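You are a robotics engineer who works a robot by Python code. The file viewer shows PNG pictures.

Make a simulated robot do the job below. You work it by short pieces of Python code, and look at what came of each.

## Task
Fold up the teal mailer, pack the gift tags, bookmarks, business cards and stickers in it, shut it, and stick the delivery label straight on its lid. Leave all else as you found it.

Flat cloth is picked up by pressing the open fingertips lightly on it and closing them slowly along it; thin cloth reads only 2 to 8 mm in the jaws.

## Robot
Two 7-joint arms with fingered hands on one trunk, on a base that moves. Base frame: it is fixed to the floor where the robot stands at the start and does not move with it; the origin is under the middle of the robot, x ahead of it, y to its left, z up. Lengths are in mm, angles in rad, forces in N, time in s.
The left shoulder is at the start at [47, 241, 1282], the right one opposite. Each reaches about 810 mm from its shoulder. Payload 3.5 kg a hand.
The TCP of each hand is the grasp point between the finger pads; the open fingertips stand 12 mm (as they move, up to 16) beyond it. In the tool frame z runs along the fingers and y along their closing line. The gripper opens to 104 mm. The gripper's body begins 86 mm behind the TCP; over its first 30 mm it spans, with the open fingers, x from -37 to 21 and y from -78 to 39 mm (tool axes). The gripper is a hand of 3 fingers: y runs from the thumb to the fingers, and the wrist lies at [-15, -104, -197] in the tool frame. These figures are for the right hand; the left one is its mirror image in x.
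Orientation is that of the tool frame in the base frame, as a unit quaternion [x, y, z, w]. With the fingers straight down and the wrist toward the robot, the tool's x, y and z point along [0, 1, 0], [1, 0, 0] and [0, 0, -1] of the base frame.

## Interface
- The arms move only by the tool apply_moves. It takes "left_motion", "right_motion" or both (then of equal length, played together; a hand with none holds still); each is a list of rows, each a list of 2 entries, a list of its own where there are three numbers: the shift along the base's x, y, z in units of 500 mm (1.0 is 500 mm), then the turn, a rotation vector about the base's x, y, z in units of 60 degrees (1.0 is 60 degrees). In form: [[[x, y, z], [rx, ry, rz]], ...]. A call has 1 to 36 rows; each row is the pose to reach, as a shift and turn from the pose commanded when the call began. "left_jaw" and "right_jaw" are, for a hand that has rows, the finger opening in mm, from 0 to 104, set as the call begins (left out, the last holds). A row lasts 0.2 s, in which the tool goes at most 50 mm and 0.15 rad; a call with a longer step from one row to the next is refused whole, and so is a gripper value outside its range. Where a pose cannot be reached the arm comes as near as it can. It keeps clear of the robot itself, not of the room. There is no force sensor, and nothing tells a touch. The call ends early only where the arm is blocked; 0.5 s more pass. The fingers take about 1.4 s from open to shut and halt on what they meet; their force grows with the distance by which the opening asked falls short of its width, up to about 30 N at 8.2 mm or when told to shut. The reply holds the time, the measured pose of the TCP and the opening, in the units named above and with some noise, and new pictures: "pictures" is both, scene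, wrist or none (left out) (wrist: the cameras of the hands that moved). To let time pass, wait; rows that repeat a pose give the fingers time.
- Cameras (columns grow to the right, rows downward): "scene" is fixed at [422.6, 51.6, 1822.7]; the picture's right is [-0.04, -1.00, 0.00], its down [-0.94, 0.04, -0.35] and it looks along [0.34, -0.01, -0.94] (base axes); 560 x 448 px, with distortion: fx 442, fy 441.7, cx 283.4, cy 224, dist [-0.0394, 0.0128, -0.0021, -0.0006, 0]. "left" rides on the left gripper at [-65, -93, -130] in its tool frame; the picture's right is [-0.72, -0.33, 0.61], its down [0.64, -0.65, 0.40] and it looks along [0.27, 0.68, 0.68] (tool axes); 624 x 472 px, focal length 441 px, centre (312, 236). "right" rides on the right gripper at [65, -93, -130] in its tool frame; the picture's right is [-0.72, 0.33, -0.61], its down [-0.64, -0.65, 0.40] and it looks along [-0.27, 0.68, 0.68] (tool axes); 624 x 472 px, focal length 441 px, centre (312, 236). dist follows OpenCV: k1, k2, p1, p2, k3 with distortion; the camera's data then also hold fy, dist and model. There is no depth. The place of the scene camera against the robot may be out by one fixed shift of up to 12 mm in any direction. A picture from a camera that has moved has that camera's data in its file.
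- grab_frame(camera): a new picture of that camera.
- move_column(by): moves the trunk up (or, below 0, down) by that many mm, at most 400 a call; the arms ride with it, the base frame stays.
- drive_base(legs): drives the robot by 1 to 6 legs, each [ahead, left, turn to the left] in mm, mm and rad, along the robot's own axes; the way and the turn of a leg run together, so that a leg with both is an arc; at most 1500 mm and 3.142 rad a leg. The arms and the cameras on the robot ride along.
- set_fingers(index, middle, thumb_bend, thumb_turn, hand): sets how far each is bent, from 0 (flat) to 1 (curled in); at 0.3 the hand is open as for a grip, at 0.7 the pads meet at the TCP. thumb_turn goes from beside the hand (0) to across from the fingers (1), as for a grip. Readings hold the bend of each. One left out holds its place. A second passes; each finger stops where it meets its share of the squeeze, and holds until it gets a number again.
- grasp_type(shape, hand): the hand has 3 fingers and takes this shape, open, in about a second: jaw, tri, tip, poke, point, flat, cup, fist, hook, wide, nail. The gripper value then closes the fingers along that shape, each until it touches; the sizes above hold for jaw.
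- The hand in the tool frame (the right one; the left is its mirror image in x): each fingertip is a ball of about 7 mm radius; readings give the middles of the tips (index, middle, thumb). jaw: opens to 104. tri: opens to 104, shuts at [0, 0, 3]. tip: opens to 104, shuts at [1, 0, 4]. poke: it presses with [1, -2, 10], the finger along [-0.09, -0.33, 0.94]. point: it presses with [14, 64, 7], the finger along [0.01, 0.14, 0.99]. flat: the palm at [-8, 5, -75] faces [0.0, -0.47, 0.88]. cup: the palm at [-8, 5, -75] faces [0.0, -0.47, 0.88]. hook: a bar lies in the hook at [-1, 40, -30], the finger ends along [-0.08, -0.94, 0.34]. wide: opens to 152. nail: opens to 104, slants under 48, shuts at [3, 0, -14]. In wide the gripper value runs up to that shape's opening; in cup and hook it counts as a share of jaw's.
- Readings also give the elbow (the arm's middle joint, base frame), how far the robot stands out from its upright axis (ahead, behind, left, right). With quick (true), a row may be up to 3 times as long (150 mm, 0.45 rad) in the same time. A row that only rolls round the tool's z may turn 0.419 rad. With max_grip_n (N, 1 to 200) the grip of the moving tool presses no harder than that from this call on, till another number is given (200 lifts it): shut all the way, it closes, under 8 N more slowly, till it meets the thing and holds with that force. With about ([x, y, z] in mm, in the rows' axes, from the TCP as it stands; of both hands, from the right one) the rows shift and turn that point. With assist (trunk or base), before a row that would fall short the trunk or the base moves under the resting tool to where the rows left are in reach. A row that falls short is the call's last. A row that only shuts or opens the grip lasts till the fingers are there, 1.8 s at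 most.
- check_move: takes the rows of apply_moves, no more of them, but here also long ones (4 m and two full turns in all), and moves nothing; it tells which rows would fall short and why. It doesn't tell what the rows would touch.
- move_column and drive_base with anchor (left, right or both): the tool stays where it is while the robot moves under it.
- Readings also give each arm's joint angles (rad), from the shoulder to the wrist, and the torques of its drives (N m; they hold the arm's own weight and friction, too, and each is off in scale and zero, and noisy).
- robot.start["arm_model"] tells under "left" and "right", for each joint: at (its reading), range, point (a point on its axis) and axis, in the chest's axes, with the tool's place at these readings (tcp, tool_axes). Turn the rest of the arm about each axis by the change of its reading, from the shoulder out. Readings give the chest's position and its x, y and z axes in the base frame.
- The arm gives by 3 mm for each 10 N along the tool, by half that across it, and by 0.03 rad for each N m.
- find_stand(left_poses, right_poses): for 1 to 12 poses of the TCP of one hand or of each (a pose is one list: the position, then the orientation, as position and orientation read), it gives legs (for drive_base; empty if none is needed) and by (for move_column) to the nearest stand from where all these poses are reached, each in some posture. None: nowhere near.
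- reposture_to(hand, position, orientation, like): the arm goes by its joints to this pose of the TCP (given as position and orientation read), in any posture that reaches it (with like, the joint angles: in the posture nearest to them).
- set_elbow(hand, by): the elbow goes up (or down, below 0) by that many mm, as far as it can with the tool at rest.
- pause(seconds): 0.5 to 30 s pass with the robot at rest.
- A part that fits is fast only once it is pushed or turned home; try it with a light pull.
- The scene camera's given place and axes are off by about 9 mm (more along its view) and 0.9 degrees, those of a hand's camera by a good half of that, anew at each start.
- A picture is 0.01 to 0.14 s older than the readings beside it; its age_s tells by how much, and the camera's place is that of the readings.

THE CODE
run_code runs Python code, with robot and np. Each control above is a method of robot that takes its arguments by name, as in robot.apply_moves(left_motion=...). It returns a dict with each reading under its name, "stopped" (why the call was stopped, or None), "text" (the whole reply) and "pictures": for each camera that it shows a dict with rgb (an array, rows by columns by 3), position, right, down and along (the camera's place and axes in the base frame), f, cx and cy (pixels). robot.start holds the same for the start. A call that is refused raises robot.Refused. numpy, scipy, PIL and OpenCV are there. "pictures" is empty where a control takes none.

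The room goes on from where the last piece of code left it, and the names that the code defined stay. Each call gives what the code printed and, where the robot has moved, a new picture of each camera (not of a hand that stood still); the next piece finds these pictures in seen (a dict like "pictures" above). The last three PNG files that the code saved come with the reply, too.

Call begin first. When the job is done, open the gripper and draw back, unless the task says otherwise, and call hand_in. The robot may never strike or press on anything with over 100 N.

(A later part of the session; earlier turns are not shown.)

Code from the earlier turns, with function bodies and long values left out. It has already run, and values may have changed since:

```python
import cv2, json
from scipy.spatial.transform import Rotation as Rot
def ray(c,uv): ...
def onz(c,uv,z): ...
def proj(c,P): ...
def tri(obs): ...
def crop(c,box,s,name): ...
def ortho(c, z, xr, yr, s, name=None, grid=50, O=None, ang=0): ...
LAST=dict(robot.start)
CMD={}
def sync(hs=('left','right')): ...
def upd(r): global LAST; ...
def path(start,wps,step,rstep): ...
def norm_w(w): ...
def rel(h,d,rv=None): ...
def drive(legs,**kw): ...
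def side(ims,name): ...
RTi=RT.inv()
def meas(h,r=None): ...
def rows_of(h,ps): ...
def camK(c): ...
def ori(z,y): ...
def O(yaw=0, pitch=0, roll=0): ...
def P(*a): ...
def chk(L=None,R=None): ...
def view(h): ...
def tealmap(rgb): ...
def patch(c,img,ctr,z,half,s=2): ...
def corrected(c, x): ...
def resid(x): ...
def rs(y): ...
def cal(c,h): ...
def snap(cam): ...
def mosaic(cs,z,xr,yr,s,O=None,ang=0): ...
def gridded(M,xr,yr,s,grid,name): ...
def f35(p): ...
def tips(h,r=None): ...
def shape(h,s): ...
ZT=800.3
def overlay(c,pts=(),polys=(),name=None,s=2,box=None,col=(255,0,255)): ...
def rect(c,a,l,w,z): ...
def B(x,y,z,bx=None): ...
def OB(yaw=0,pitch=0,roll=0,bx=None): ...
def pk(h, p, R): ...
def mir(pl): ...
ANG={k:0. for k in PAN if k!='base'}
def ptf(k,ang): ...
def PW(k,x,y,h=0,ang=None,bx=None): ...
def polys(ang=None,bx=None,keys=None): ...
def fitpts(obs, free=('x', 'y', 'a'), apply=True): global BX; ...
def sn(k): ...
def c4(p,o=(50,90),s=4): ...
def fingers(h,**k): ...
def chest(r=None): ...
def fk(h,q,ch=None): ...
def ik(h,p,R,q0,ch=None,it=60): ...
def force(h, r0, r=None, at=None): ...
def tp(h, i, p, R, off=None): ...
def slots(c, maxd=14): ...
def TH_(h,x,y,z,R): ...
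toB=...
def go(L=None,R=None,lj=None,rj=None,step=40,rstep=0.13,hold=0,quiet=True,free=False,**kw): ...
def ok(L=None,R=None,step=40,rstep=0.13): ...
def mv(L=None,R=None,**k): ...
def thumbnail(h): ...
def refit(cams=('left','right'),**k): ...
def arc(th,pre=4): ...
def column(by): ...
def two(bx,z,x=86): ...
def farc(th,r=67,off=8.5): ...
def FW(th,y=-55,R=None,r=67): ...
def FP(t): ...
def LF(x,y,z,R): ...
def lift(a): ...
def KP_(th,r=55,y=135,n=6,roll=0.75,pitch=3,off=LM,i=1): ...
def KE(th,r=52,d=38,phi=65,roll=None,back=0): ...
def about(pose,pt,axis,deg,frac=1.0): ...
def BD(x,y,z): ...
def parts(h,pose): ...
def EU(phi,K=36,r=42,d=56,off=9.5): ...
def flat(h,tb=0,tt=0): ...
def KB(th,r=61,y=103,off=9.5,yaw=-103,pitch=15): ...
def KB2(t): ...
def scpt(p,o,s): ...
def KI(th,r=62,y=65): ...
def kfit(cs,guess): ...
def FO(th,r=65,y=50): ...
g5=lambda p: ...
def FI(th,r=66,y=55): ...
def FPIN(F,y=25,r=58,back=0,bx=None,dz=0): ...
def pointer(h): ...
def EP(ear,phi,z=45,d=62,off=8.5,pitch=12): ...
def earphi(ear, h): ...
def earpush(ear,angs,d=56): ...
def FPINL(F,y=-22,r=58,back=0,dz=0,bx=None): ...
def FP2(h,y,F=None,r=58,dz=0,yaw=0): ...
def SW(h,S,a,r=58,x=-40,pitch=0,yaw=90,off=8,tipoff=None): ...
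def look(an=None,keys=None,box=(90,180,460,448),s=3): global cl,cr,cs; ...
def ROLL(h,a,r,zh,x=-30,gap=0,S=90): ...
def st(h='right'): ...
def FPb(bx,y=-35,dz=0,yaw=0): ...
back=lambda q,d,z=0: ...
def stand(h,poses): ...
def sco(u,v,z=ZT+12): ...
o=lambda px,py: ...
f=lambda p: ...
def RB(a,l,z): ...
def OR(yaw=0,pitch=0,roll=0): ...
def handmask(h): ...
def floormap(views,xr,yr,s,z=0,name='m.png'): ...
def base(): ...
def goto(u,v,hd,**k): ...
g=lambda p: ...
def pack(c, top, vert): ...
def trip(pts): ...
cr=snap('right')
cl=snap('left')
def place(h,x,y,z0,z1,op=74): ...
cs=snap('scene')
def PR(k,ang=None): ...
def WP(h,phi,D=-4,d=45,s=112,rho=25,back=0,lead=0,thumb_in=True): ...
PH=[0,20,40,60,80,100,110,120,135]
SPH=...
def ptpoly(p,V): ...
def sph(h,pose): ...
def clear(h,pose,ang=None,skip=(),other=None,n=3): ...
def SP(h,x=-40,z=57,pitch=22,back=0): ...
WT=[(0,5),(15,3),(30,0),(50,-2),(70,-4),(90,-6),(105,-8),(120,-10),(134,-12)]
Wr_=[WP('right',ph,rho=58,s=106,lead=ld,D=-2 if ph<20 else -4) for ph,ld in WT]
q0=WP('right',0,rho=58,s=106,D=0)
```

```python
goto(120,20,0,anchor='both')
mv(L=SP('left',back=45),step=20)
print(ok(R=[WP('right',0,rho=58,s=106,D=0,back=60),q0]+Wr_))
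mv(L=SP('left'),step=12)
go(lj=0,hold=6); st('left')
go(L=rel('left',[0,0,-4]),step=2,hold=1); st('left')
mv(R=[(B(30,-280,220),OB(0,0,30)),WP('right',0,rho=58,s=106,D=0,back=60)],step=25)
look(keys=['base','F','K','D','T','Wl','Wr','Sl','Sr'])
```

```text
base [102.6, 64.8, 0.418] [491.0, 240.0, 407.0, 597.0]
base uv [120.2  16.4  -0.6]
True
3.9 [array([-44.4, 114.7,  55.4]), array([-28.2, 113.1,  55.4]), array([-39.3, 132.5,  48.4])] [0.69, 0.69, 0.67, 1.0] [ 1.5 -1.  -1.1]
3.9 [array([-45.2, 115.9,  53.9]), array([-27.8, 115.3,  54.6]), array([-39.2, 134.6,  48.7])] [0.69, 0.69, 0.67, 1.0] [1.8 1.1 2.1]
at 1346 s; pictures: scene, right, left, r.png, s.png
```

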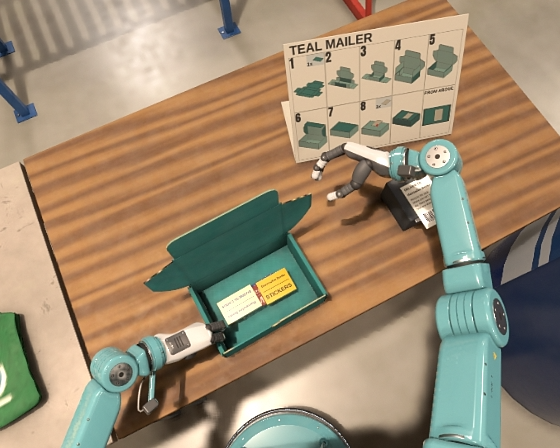

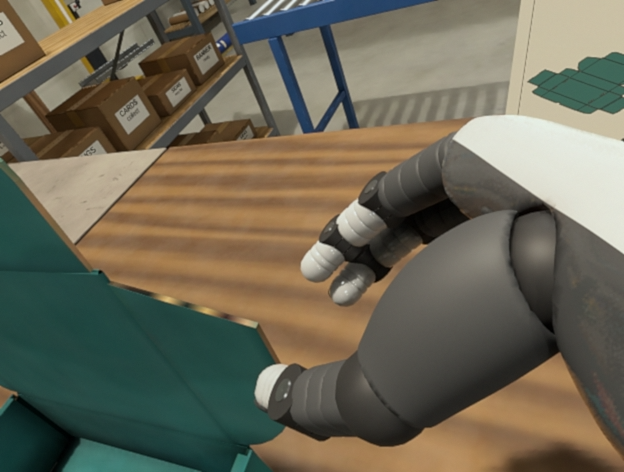

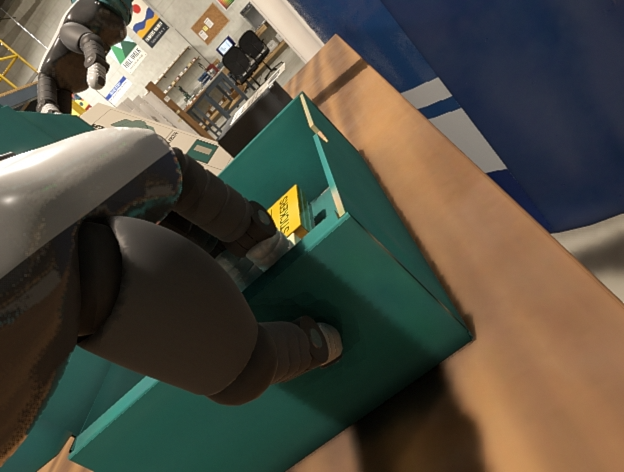

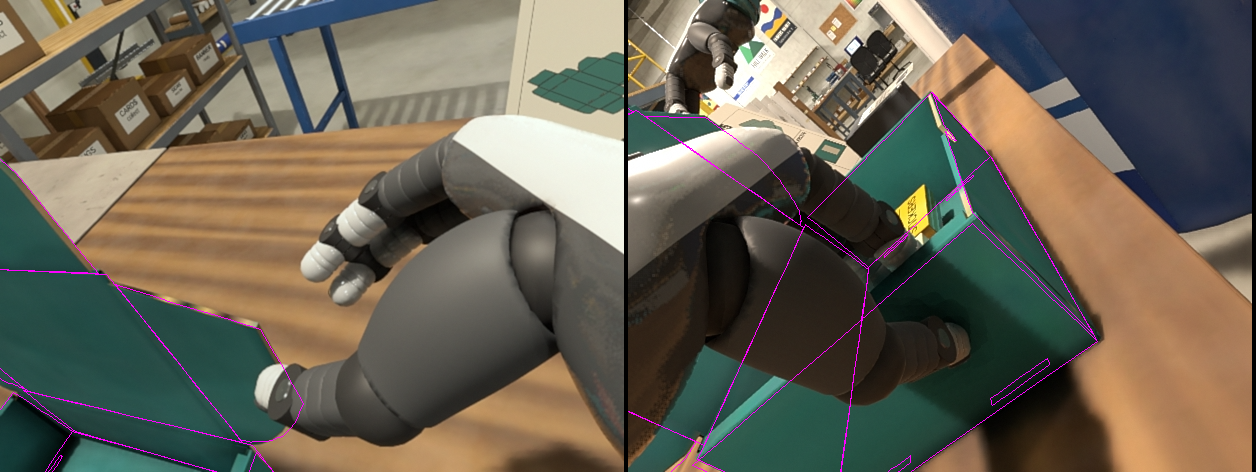

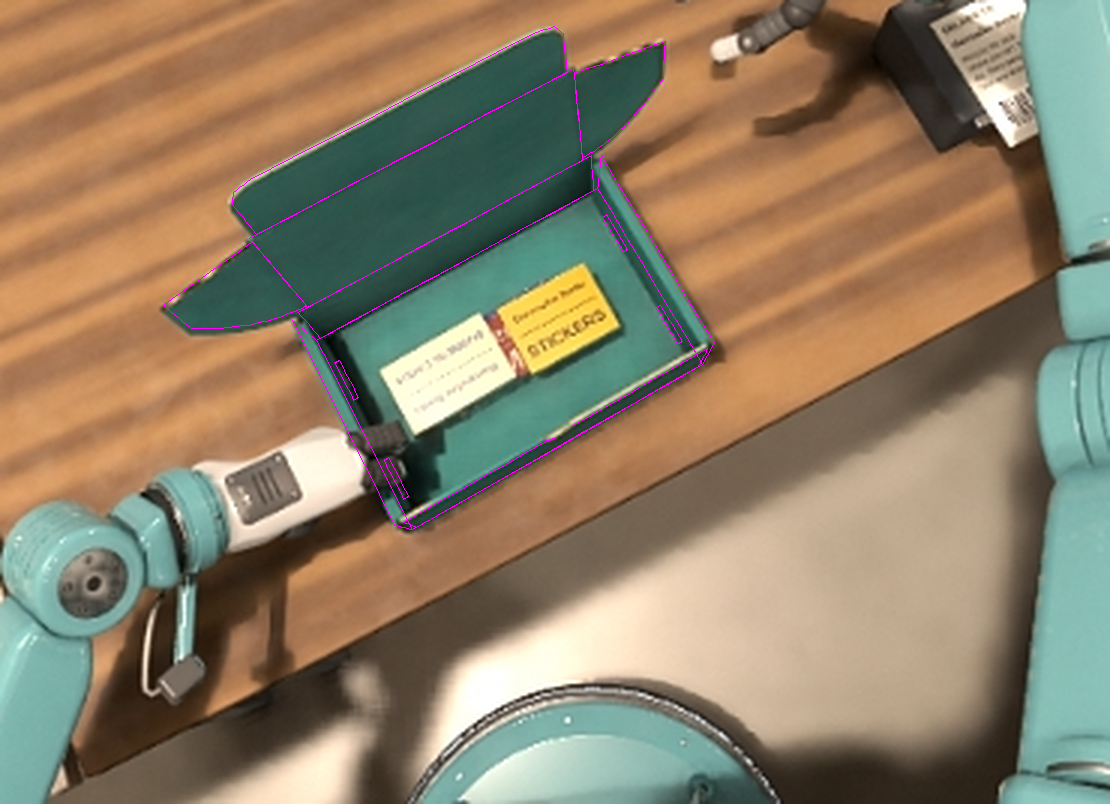

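```python
go(L=rel('left',[0,0,-1.5]),hold=1)
mv(R=q0,step=15)
go(rj=0,hold=6); st()
Wr_=[WP('right',ph,rho=58,s=106,lead=ld,D=-2 if ph<20 else -4) for ph,ld in WT]
go(R=Wr_[:5],step=6,rstep=0.08,hold=1); st()
look(dict(ANG,Wr=70,D=-4),keys=['base','F','K','D','T','Wl','Wr'])
```

```text
0.1 [array([  94.8, -154.8,  185. ]), array([  94.6, -164.3,  170.5]), array([  83.8, -159.5,  182. ])] [0.71, 0.71, 0.68, 1.0] [ 0.1 -1.4  0. ]
0.1 [array([  65. , -129.8,  191.8]), array([  54.9, -135.4,  177.7]), array([  56. , -121.8,  189.2])] [0.71, 0.71, 0.68, 1.0] [-0.  -0.2  2.8]
at 1355 s; pictures: scene, right, r.png, s.png
```

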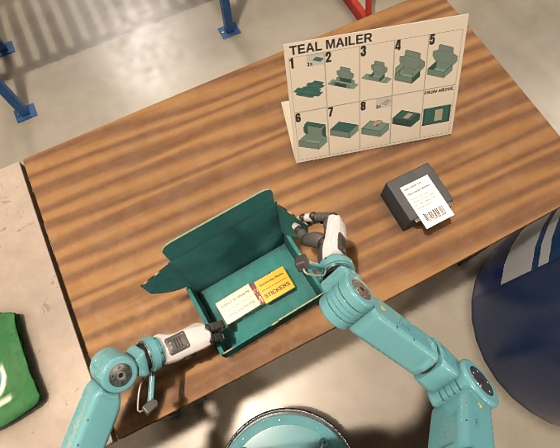

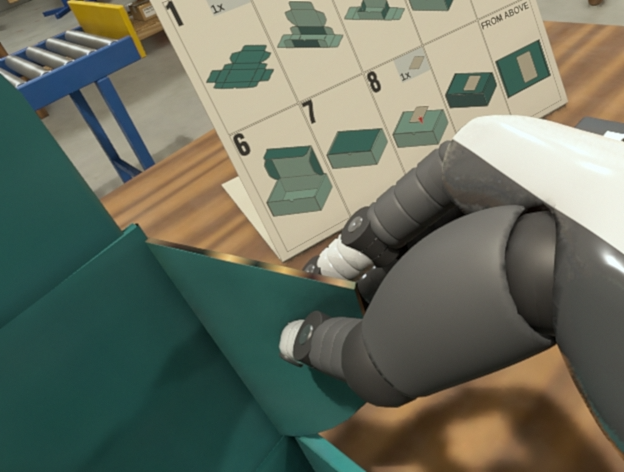

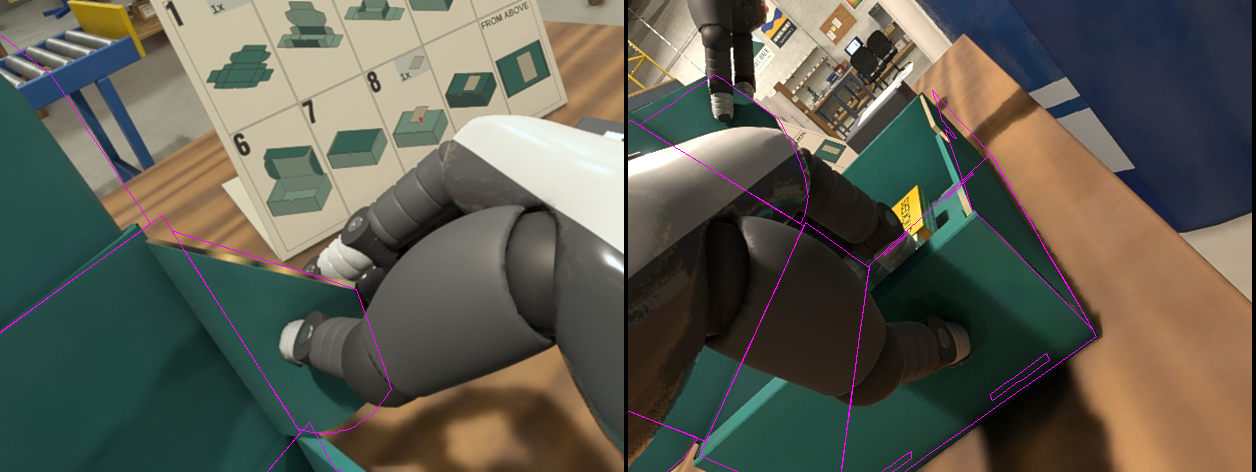

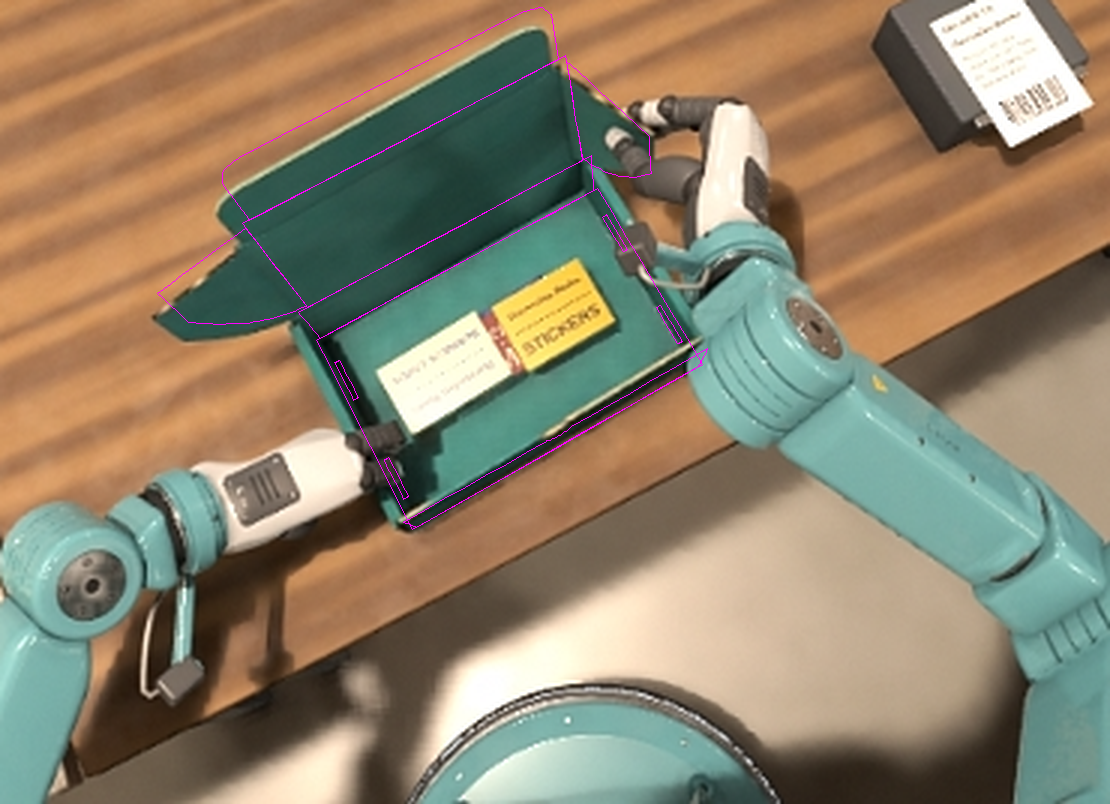

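```python
f=lambda p:scpt(p,(90,180),3)
ANG['Wr']=60;ANG['D']=-2
fitpts([(cs,f((400,521)),'F',-160,122.5),(cs,f((291,322)),'Sl',82,204),(cs,f((151,317)),'Wl',287,184),(cs,f((186,341)),'Wl',228,184),(cs,f((560,64)),'D',317,-115),(cr,(137,224),'D',317,-115),(cr,(148,240),'Wr',310,-115),(cr,(356,287),'Wr',287,-184),(cl,(469,335),'base',-83,127),(cl,(296,88),'F',-160,-122.5),(cl,(340,214),'F',-160,122.5)],free=('x','y','a','D','Wr'))
look(keys=['base','F','K','D','T','Wl','Wr']); st(); st('left')
```

```text
{'x': np.float64(604.7), 'y': np.float64(-151.0), 'a': np.float64(4.3), 'D': np.float64(-0.4), 'Wr': np.float64(63.3)} res [ 0.5  2.8  1.9  2.3  1.7  7.2  5.3  7.1  4.9 10.5  3.7]
0.1 [array([  55.1, -136.2,  191.8]), array([  44.9, -141.4,  177.7]), array([  46.4, -127.9,  189.2])] [0.71, 0.71, 0.68, 1.0] [-0.  -0.2  2.8]
3.3 [array([-46.4, 113.9,  53.8]), array([-31. , 114.2,  54.6]), array([-40.2, 131.3,  49.6])] [0.69, 0.69, 0.67, 1.0] [0.5 1.7 3.4]
at 1355 s; pictures: r.png, s.png
```

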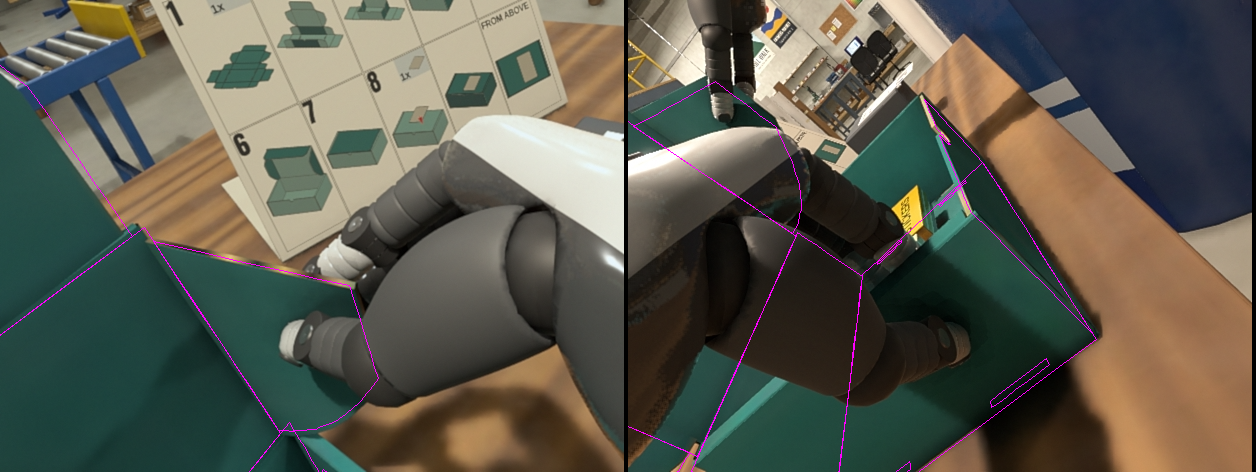

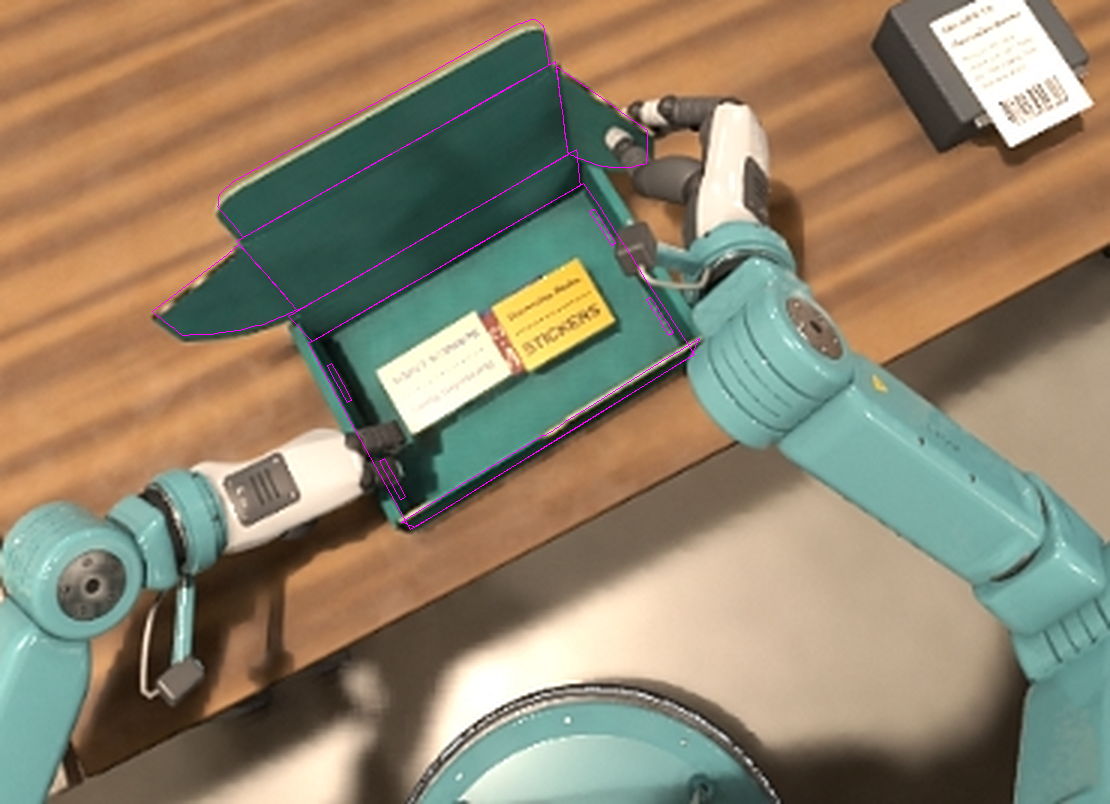

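```python
ha=PW('D',170,-115); hb=PW('D',310,-115); ax=(hb-ha)/np.linalg.norm(hb-ha)
qs=CMD['right']; print(toB(ha),toB(hb))
for dg in (20,40,55,65,72):
    q=about(qs,ha,ax,-dg); print(dg,toB(q[0]).round(0),clear('right',q,dict(ANG,Wr=63+dg),skip=('Wr',),other=CMD['left']))
print(ok(R=[about(qs,ha,ax,-dg) for dg in range(10,80,10)]))
```

```text
[  87.14 -115.     88.85] [  96.24 -115.    228.55]
20 [  43. -120.  188.] [(62, 'thm', 'D'), (69, 'thm', 'T'), (76, 'kn', 'D')]
40 [  45. -102.  188.] [(51, 'thm', 'D'), (59, 'thm', 'T'), (63, 'cam', 'T')]
55 [ 50. -90. 187.] [(29, 'cam', 'T'), (37, 'thm', 'D'), (44, 'thb', 'D')]
65 [ 55. -83. 187.] [(5, 'cam', 'T'), (26, 'thm', 'D'), (28, 'thb', 'D')]
72 [ 59. -78. 187.] [(-12, 'cam', 'T'), (10, 'wrist', 'T'), (17, 'thb', 'D')]
True
at 1355 s; pictures: scene
```

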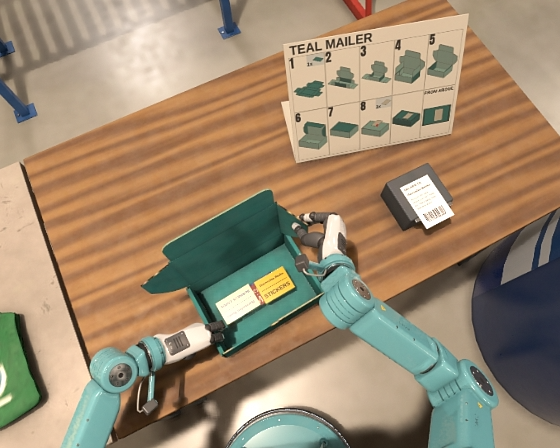

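```python
def WT2(qs,ha,ax,dg,piv,sg=-1):
    q=(qs[0],qs[1]*Rot.from_rotvec([0,np.radians(piv),0])); return about(q,ha,ax,sg*dg)
for pv in (-12,12): print(pv,parts('right',WT2(qs,ha,ax,72,pv)),clear('right',WT2(qs,ha,ax,72,pv),dict(ANG,Wr=135),skip=('Wr',),other=CMD['left']))
pv=12 if parts('right',WT2(qs,ha,ax,72,12))['cam'][2]<parts('right',WT2(qs,ha,ax,72,-12))['cam'][2] else -12
W2=[WT2(qs,ha,ax,dg,pv*min(1,dg/50)) for dg in (10,20,30,40,50,60,68,74)]
print(ok(R=W2))
go(R=W2[:5],step=6,rstep=0.08,hold=1); st()
look(dict(ANG,Wr=113),keys=['base','F','K','D','T','Wl','Wr'])
```

```text
-12 {'cam': array([110.,  10., 326.]), 'wrist': array([ 52.,  97., 325.]), 'tcp': array([ 59., -78., 187.])} [(-5, 'cam', 'T'), (-4, 'wrist', 'T'), (7, 'boom', 'T')]
12 {'cam': array([ 75.,  51., 299.]), 'wrist': array([ 22., 131., 256.]), 'tcp': array([ 59., -78., 187.])} [(2, 'cam', 'T'), (19, 'thm', 'D'), (21, 'thb', 'D')]
True
0.1 [array([ 51.8, -98.3, 189.5]), array([ 45. , -95.4, 175.6]), array([ 53.1, -86.8, 185.3])] [0.71, 0.71, 0.68, 1.0] [-0.6  0.5 -1. ]
at 1358 s; pictures: scene, right, r.png, s.png
```

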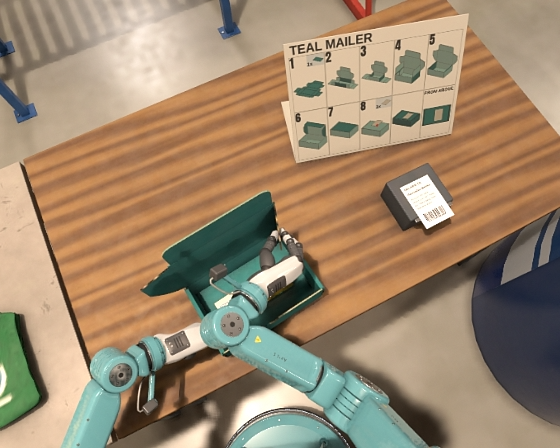

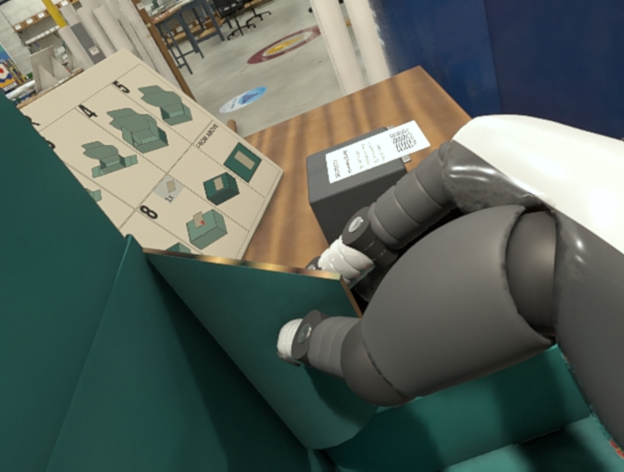

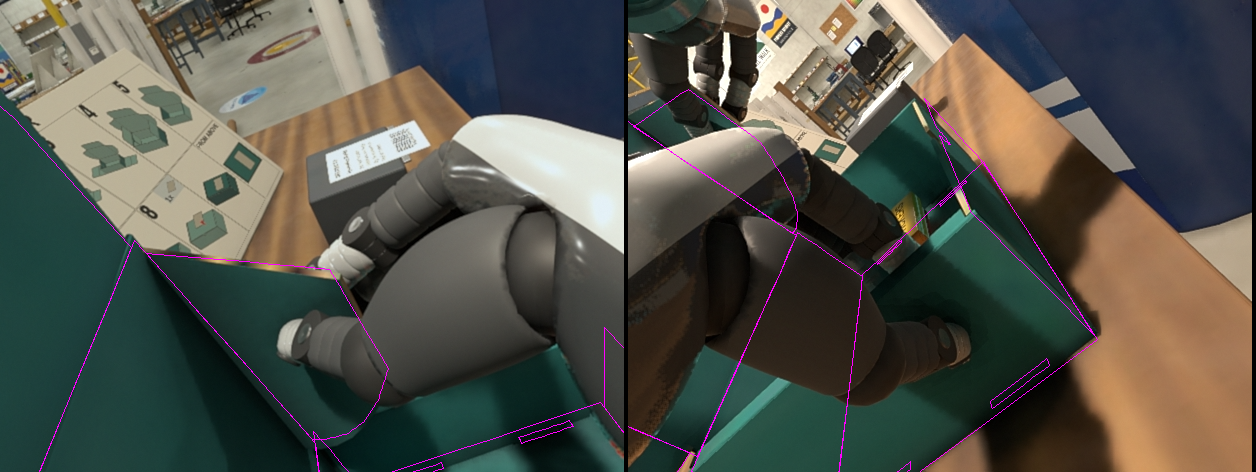

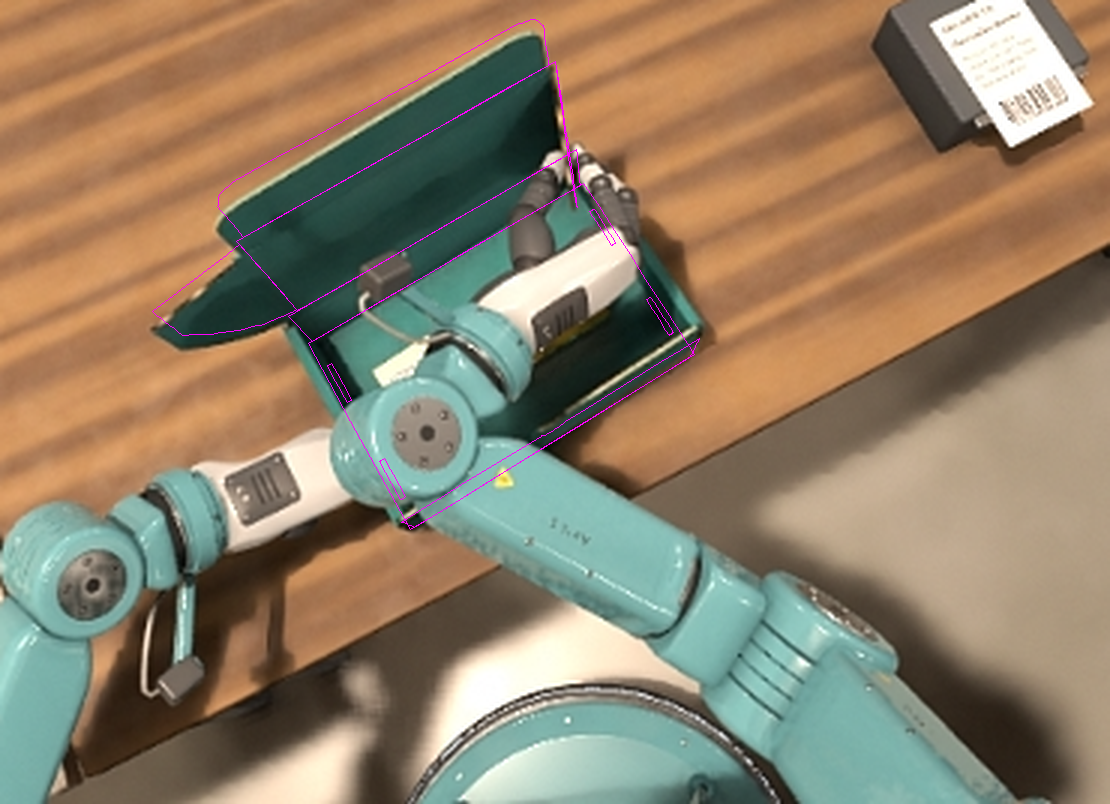

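```python
go(R=W2[5:7],step=6,rstep=0.06,hold=1); st()
cs=snap('scene'); cr=snap('right'); cl=snap('left')
crop(cs,(130,180,340,370),5,'s.png'); crop(cr,(0,100,420,472),3,'r.png')
```

```text
0.1 [array([ 59.7, -87.2, 188.8]), array([ 53.1, -84.1, 175. ]), array([ 64.4, -76.6, 184.4])] [0.71, 0.71, 0.68, 1.0] [ 0.3 -0.3 -1.2]
at 1359 s; pictures: scene, right, s.png, r.png
```

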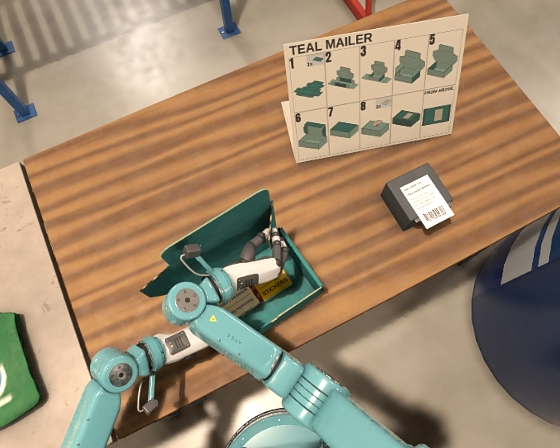

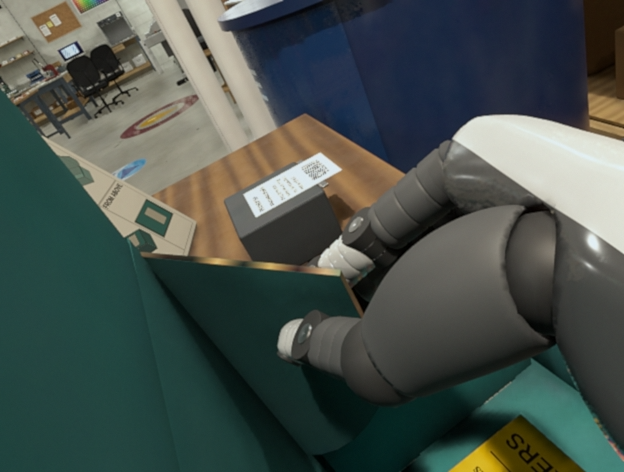

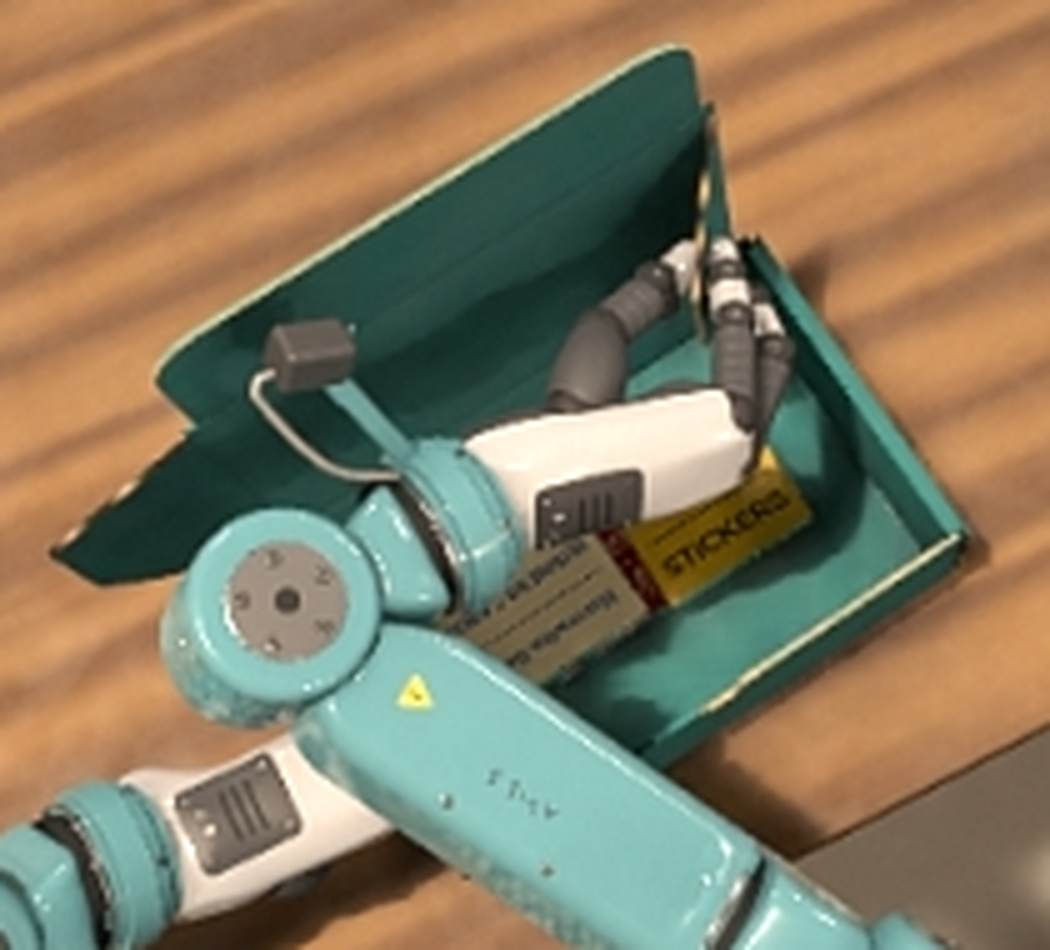

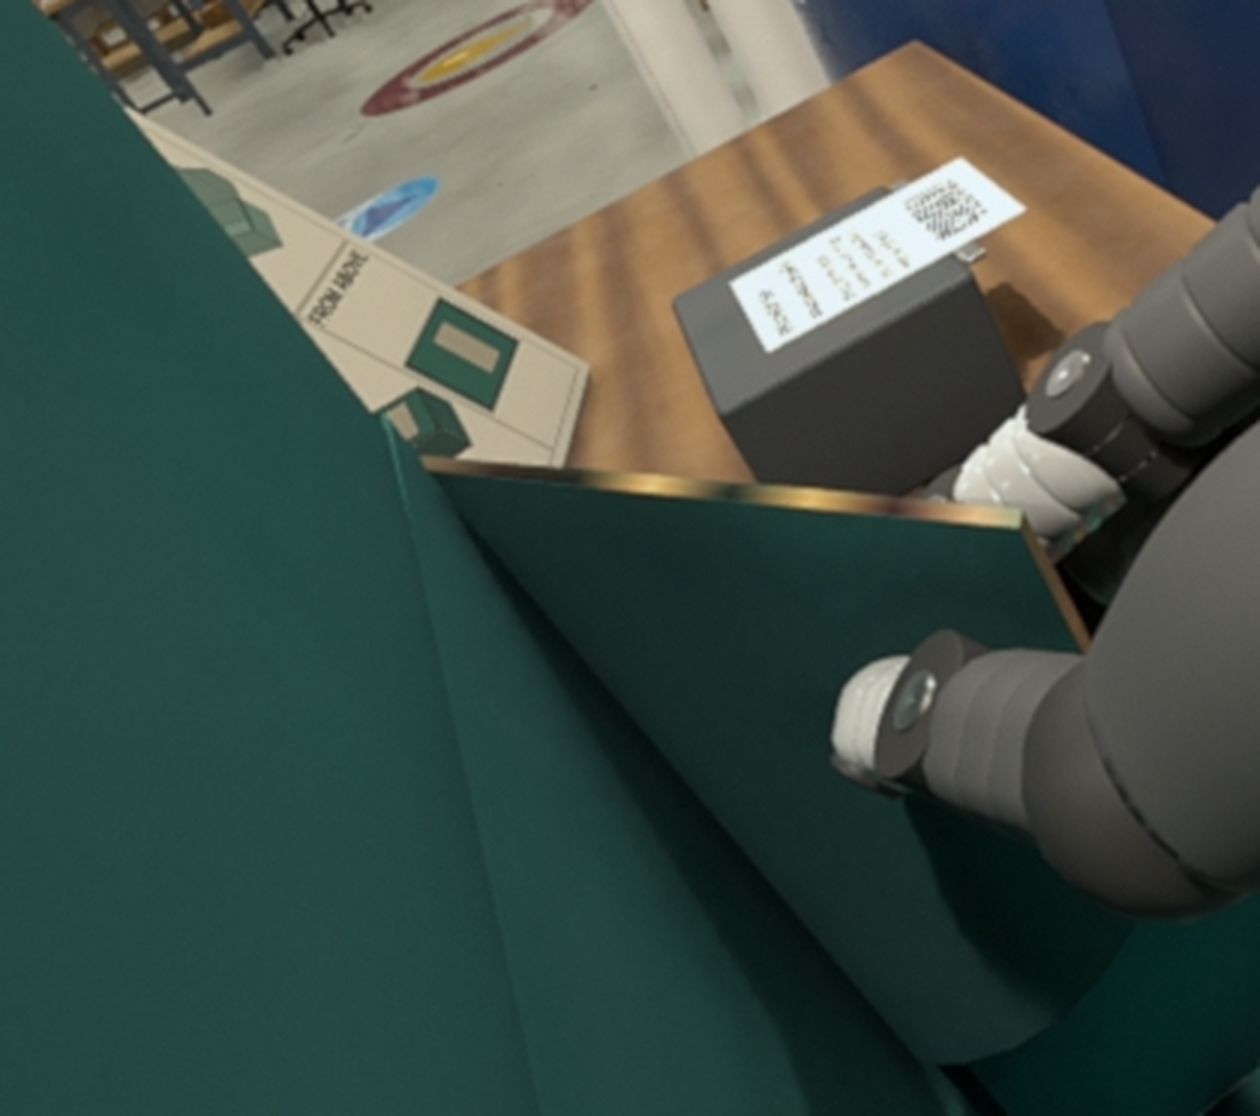

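```python
f5=lambda p:scpt(p,(130,180),5); g3=lambda p:scpt(p,(0,100),3)
ANG['Wr']=125
fitpts([(cs,f5((958,537)),'F',-160,-122.5),(cs,f5((50,551)),'Wl',287,184),(cs,f5((98,584)),'Wl',228,184),(cs,f5((708,105)),'D',317,-115),(cs,f5((190,428)),'D',317,115),(cr,g3((385,415)),'D',317,-115),(cr,g3((425,462)),'Wr',310,-115),(cr,g3((1022,520)),'Wr',287,-184),(cl,(469,335),'base',-83,127),(cl,(340,214),'F',-160,122.5)],free=('x','y','a','D','Wr'))
overlay(cr,polys=polys(keys=['D','T','Wr']),name='r.png',s=1.5)
print(clear('right',meas('right'),skip=('Wr',),other=CMD['left']))
```

```text
{'x': np.float64(611.0), 'y': np.float64(-151.2), 'a': np.float64(6.5), 'D': np.float64(3.1), 'Wr': np.float64(128.3)} res [0.3 2.5 2.6 2.2 1.9 8.8 5.9 4.1 2.6 3.4]
[(4, 'cam', 'T'), (25, 'thm', 'D'), (26, 'thb', 'D')]
at 1359 s; pictures: r.png
```

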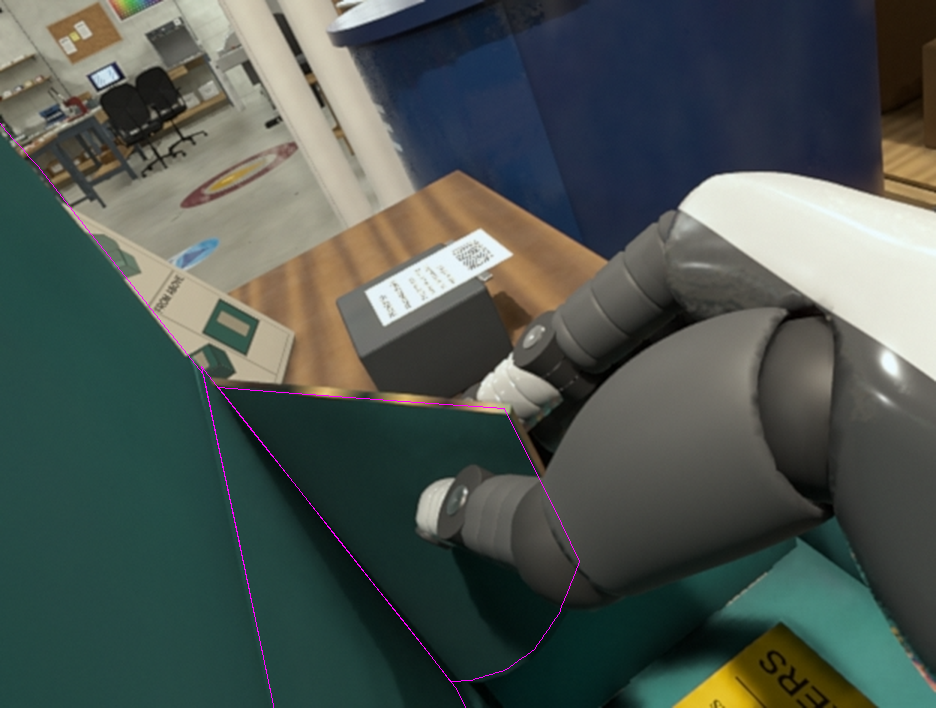

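```python
ha=PW('D',170,-115); hb=PW('D',310,-115); ax=(hb-ha)/np.linalg.norm(hb-ha); qs2=CMD['right']
q=about(qs2,ha,ax,-10,0.75)
mv(R=q,step=4,rstep=0.04,hold=2,free=False); st()
c1=snap('right'); c2=snap('scene')
go(R=[about(qs2,ha,ax,d) for d in (0,12,24,34)],step=6,rstep=0.07,hold=1)
go(rj=34,hold=5)
ANG['Wr']=94
look(keys=['base','F','K','D','T','Wl','Wr']); side([c1,c2],'a.png')
```

```text
0.1 [array([ 56.7, -83.5, 189.7]), array([ 50.7, -79.5, 175.9]), array([ 63.1, -73.9, 185.3])] [0.71, 0.71, 0.68, 1.0] [ 1.6 -1.3 -0.3]
at 1366 s; pictures: scene, right, r.png, s.png, a.png
```

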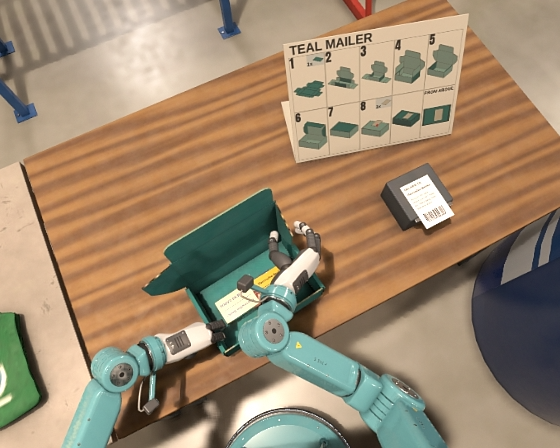

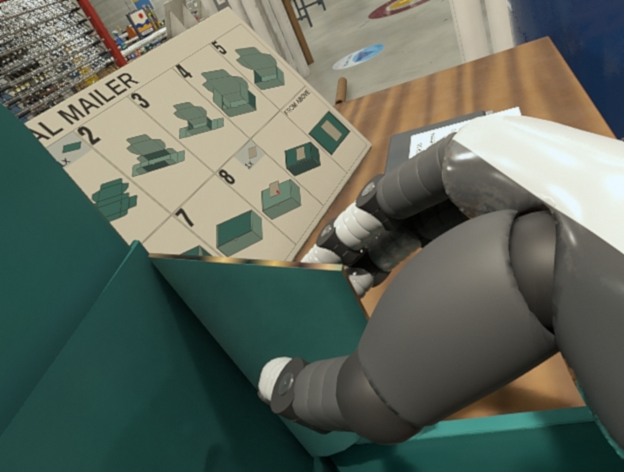

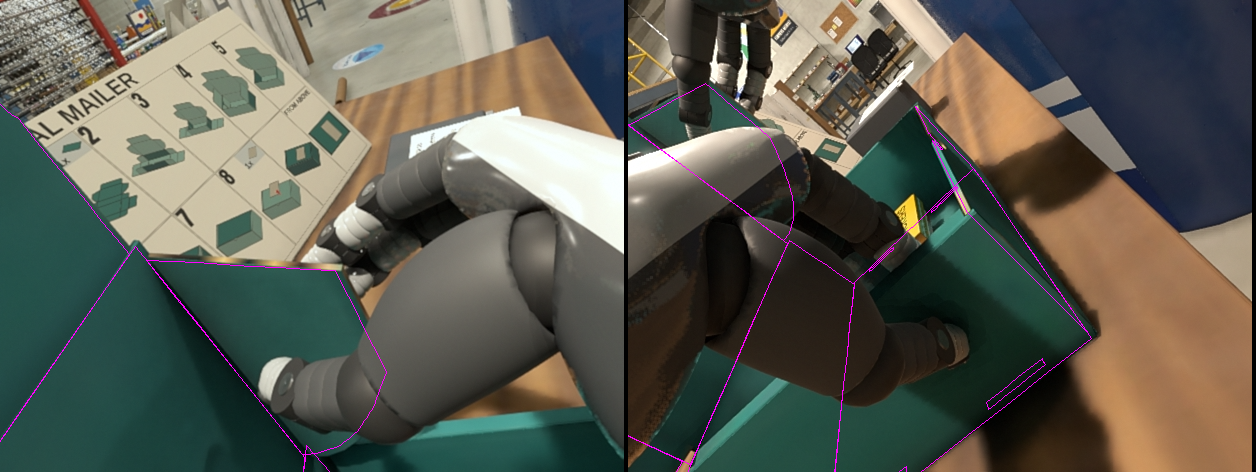

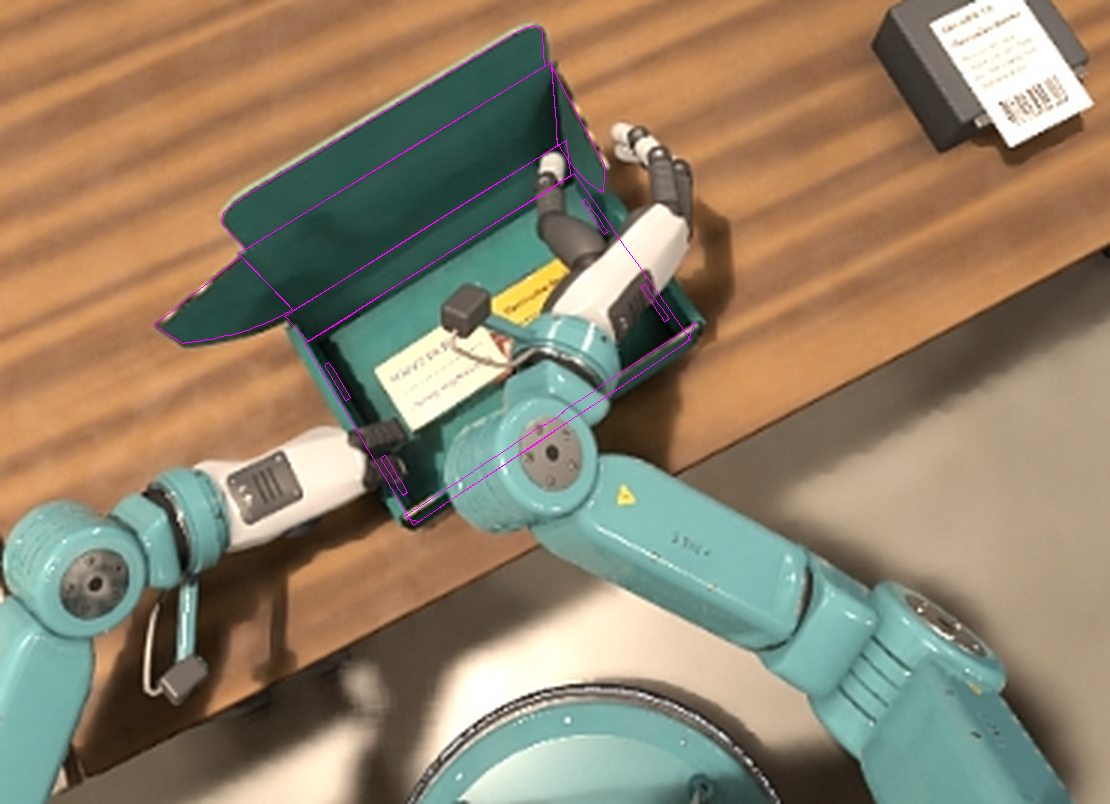

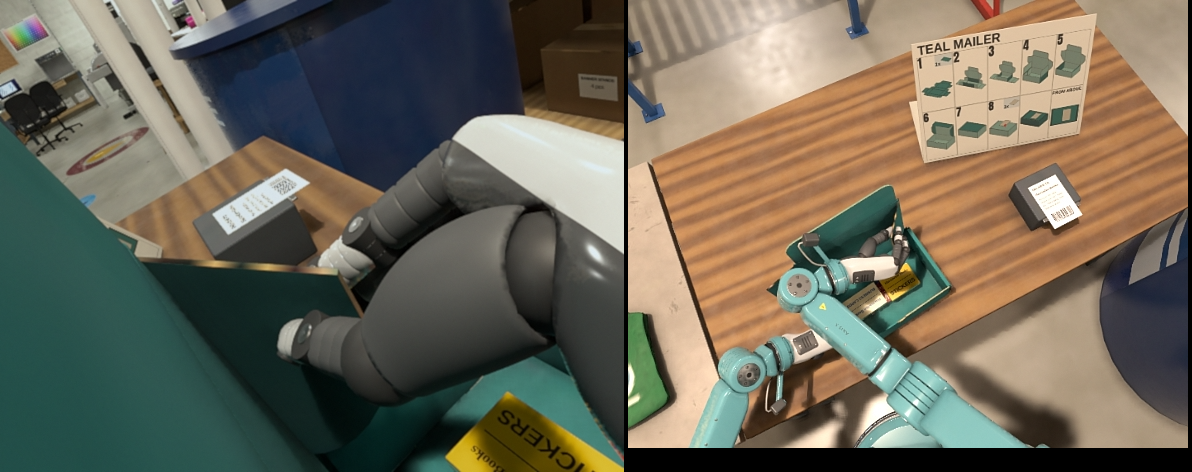

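```python
ANG['Wr']=92
p,R_=CMD['right']; mv(R=(p-R_.apply([0,0,75]),R_),step=20)
mv(R=[(B(-70,-170,200),OB(0,0,10)),(B(-70,-260,170),OB(50,15))],step=30,rj=40)
go(L=rel('left',[0,0,4]),hold=1); go(lj=40,hold=4)
p,R_=CMD['left']; mv(L=[(p-R_.apply([0,0,50]),R_),(B(-50,260,190),OB(-30,10))],step=25)
print(LAST['left_elbow'],LAST['right_elbow'])
goto(160,-390,9,anchor='both')
print(RTi.apply(LAST['left_elbow']),RTi.apply(LAST['right_elbow']))
look(keys=['base','F','K','D','T','Wl','Wr','Sl','Sr'])
```

```text
[143.7, 473.2, 990.3] [413.5, -369.9, 1139.5]
base [129.5, 25.8, 0.419] [494.0, 240.0, 474.0, 598.0]
base uv [128.5 -30.3  -0.5]
[304.68 368.37 999.7 ] [ 218.23 -559.11 1140.5 ]
at 1381 s; pictures: scene, right, left, r.png, s.png
```

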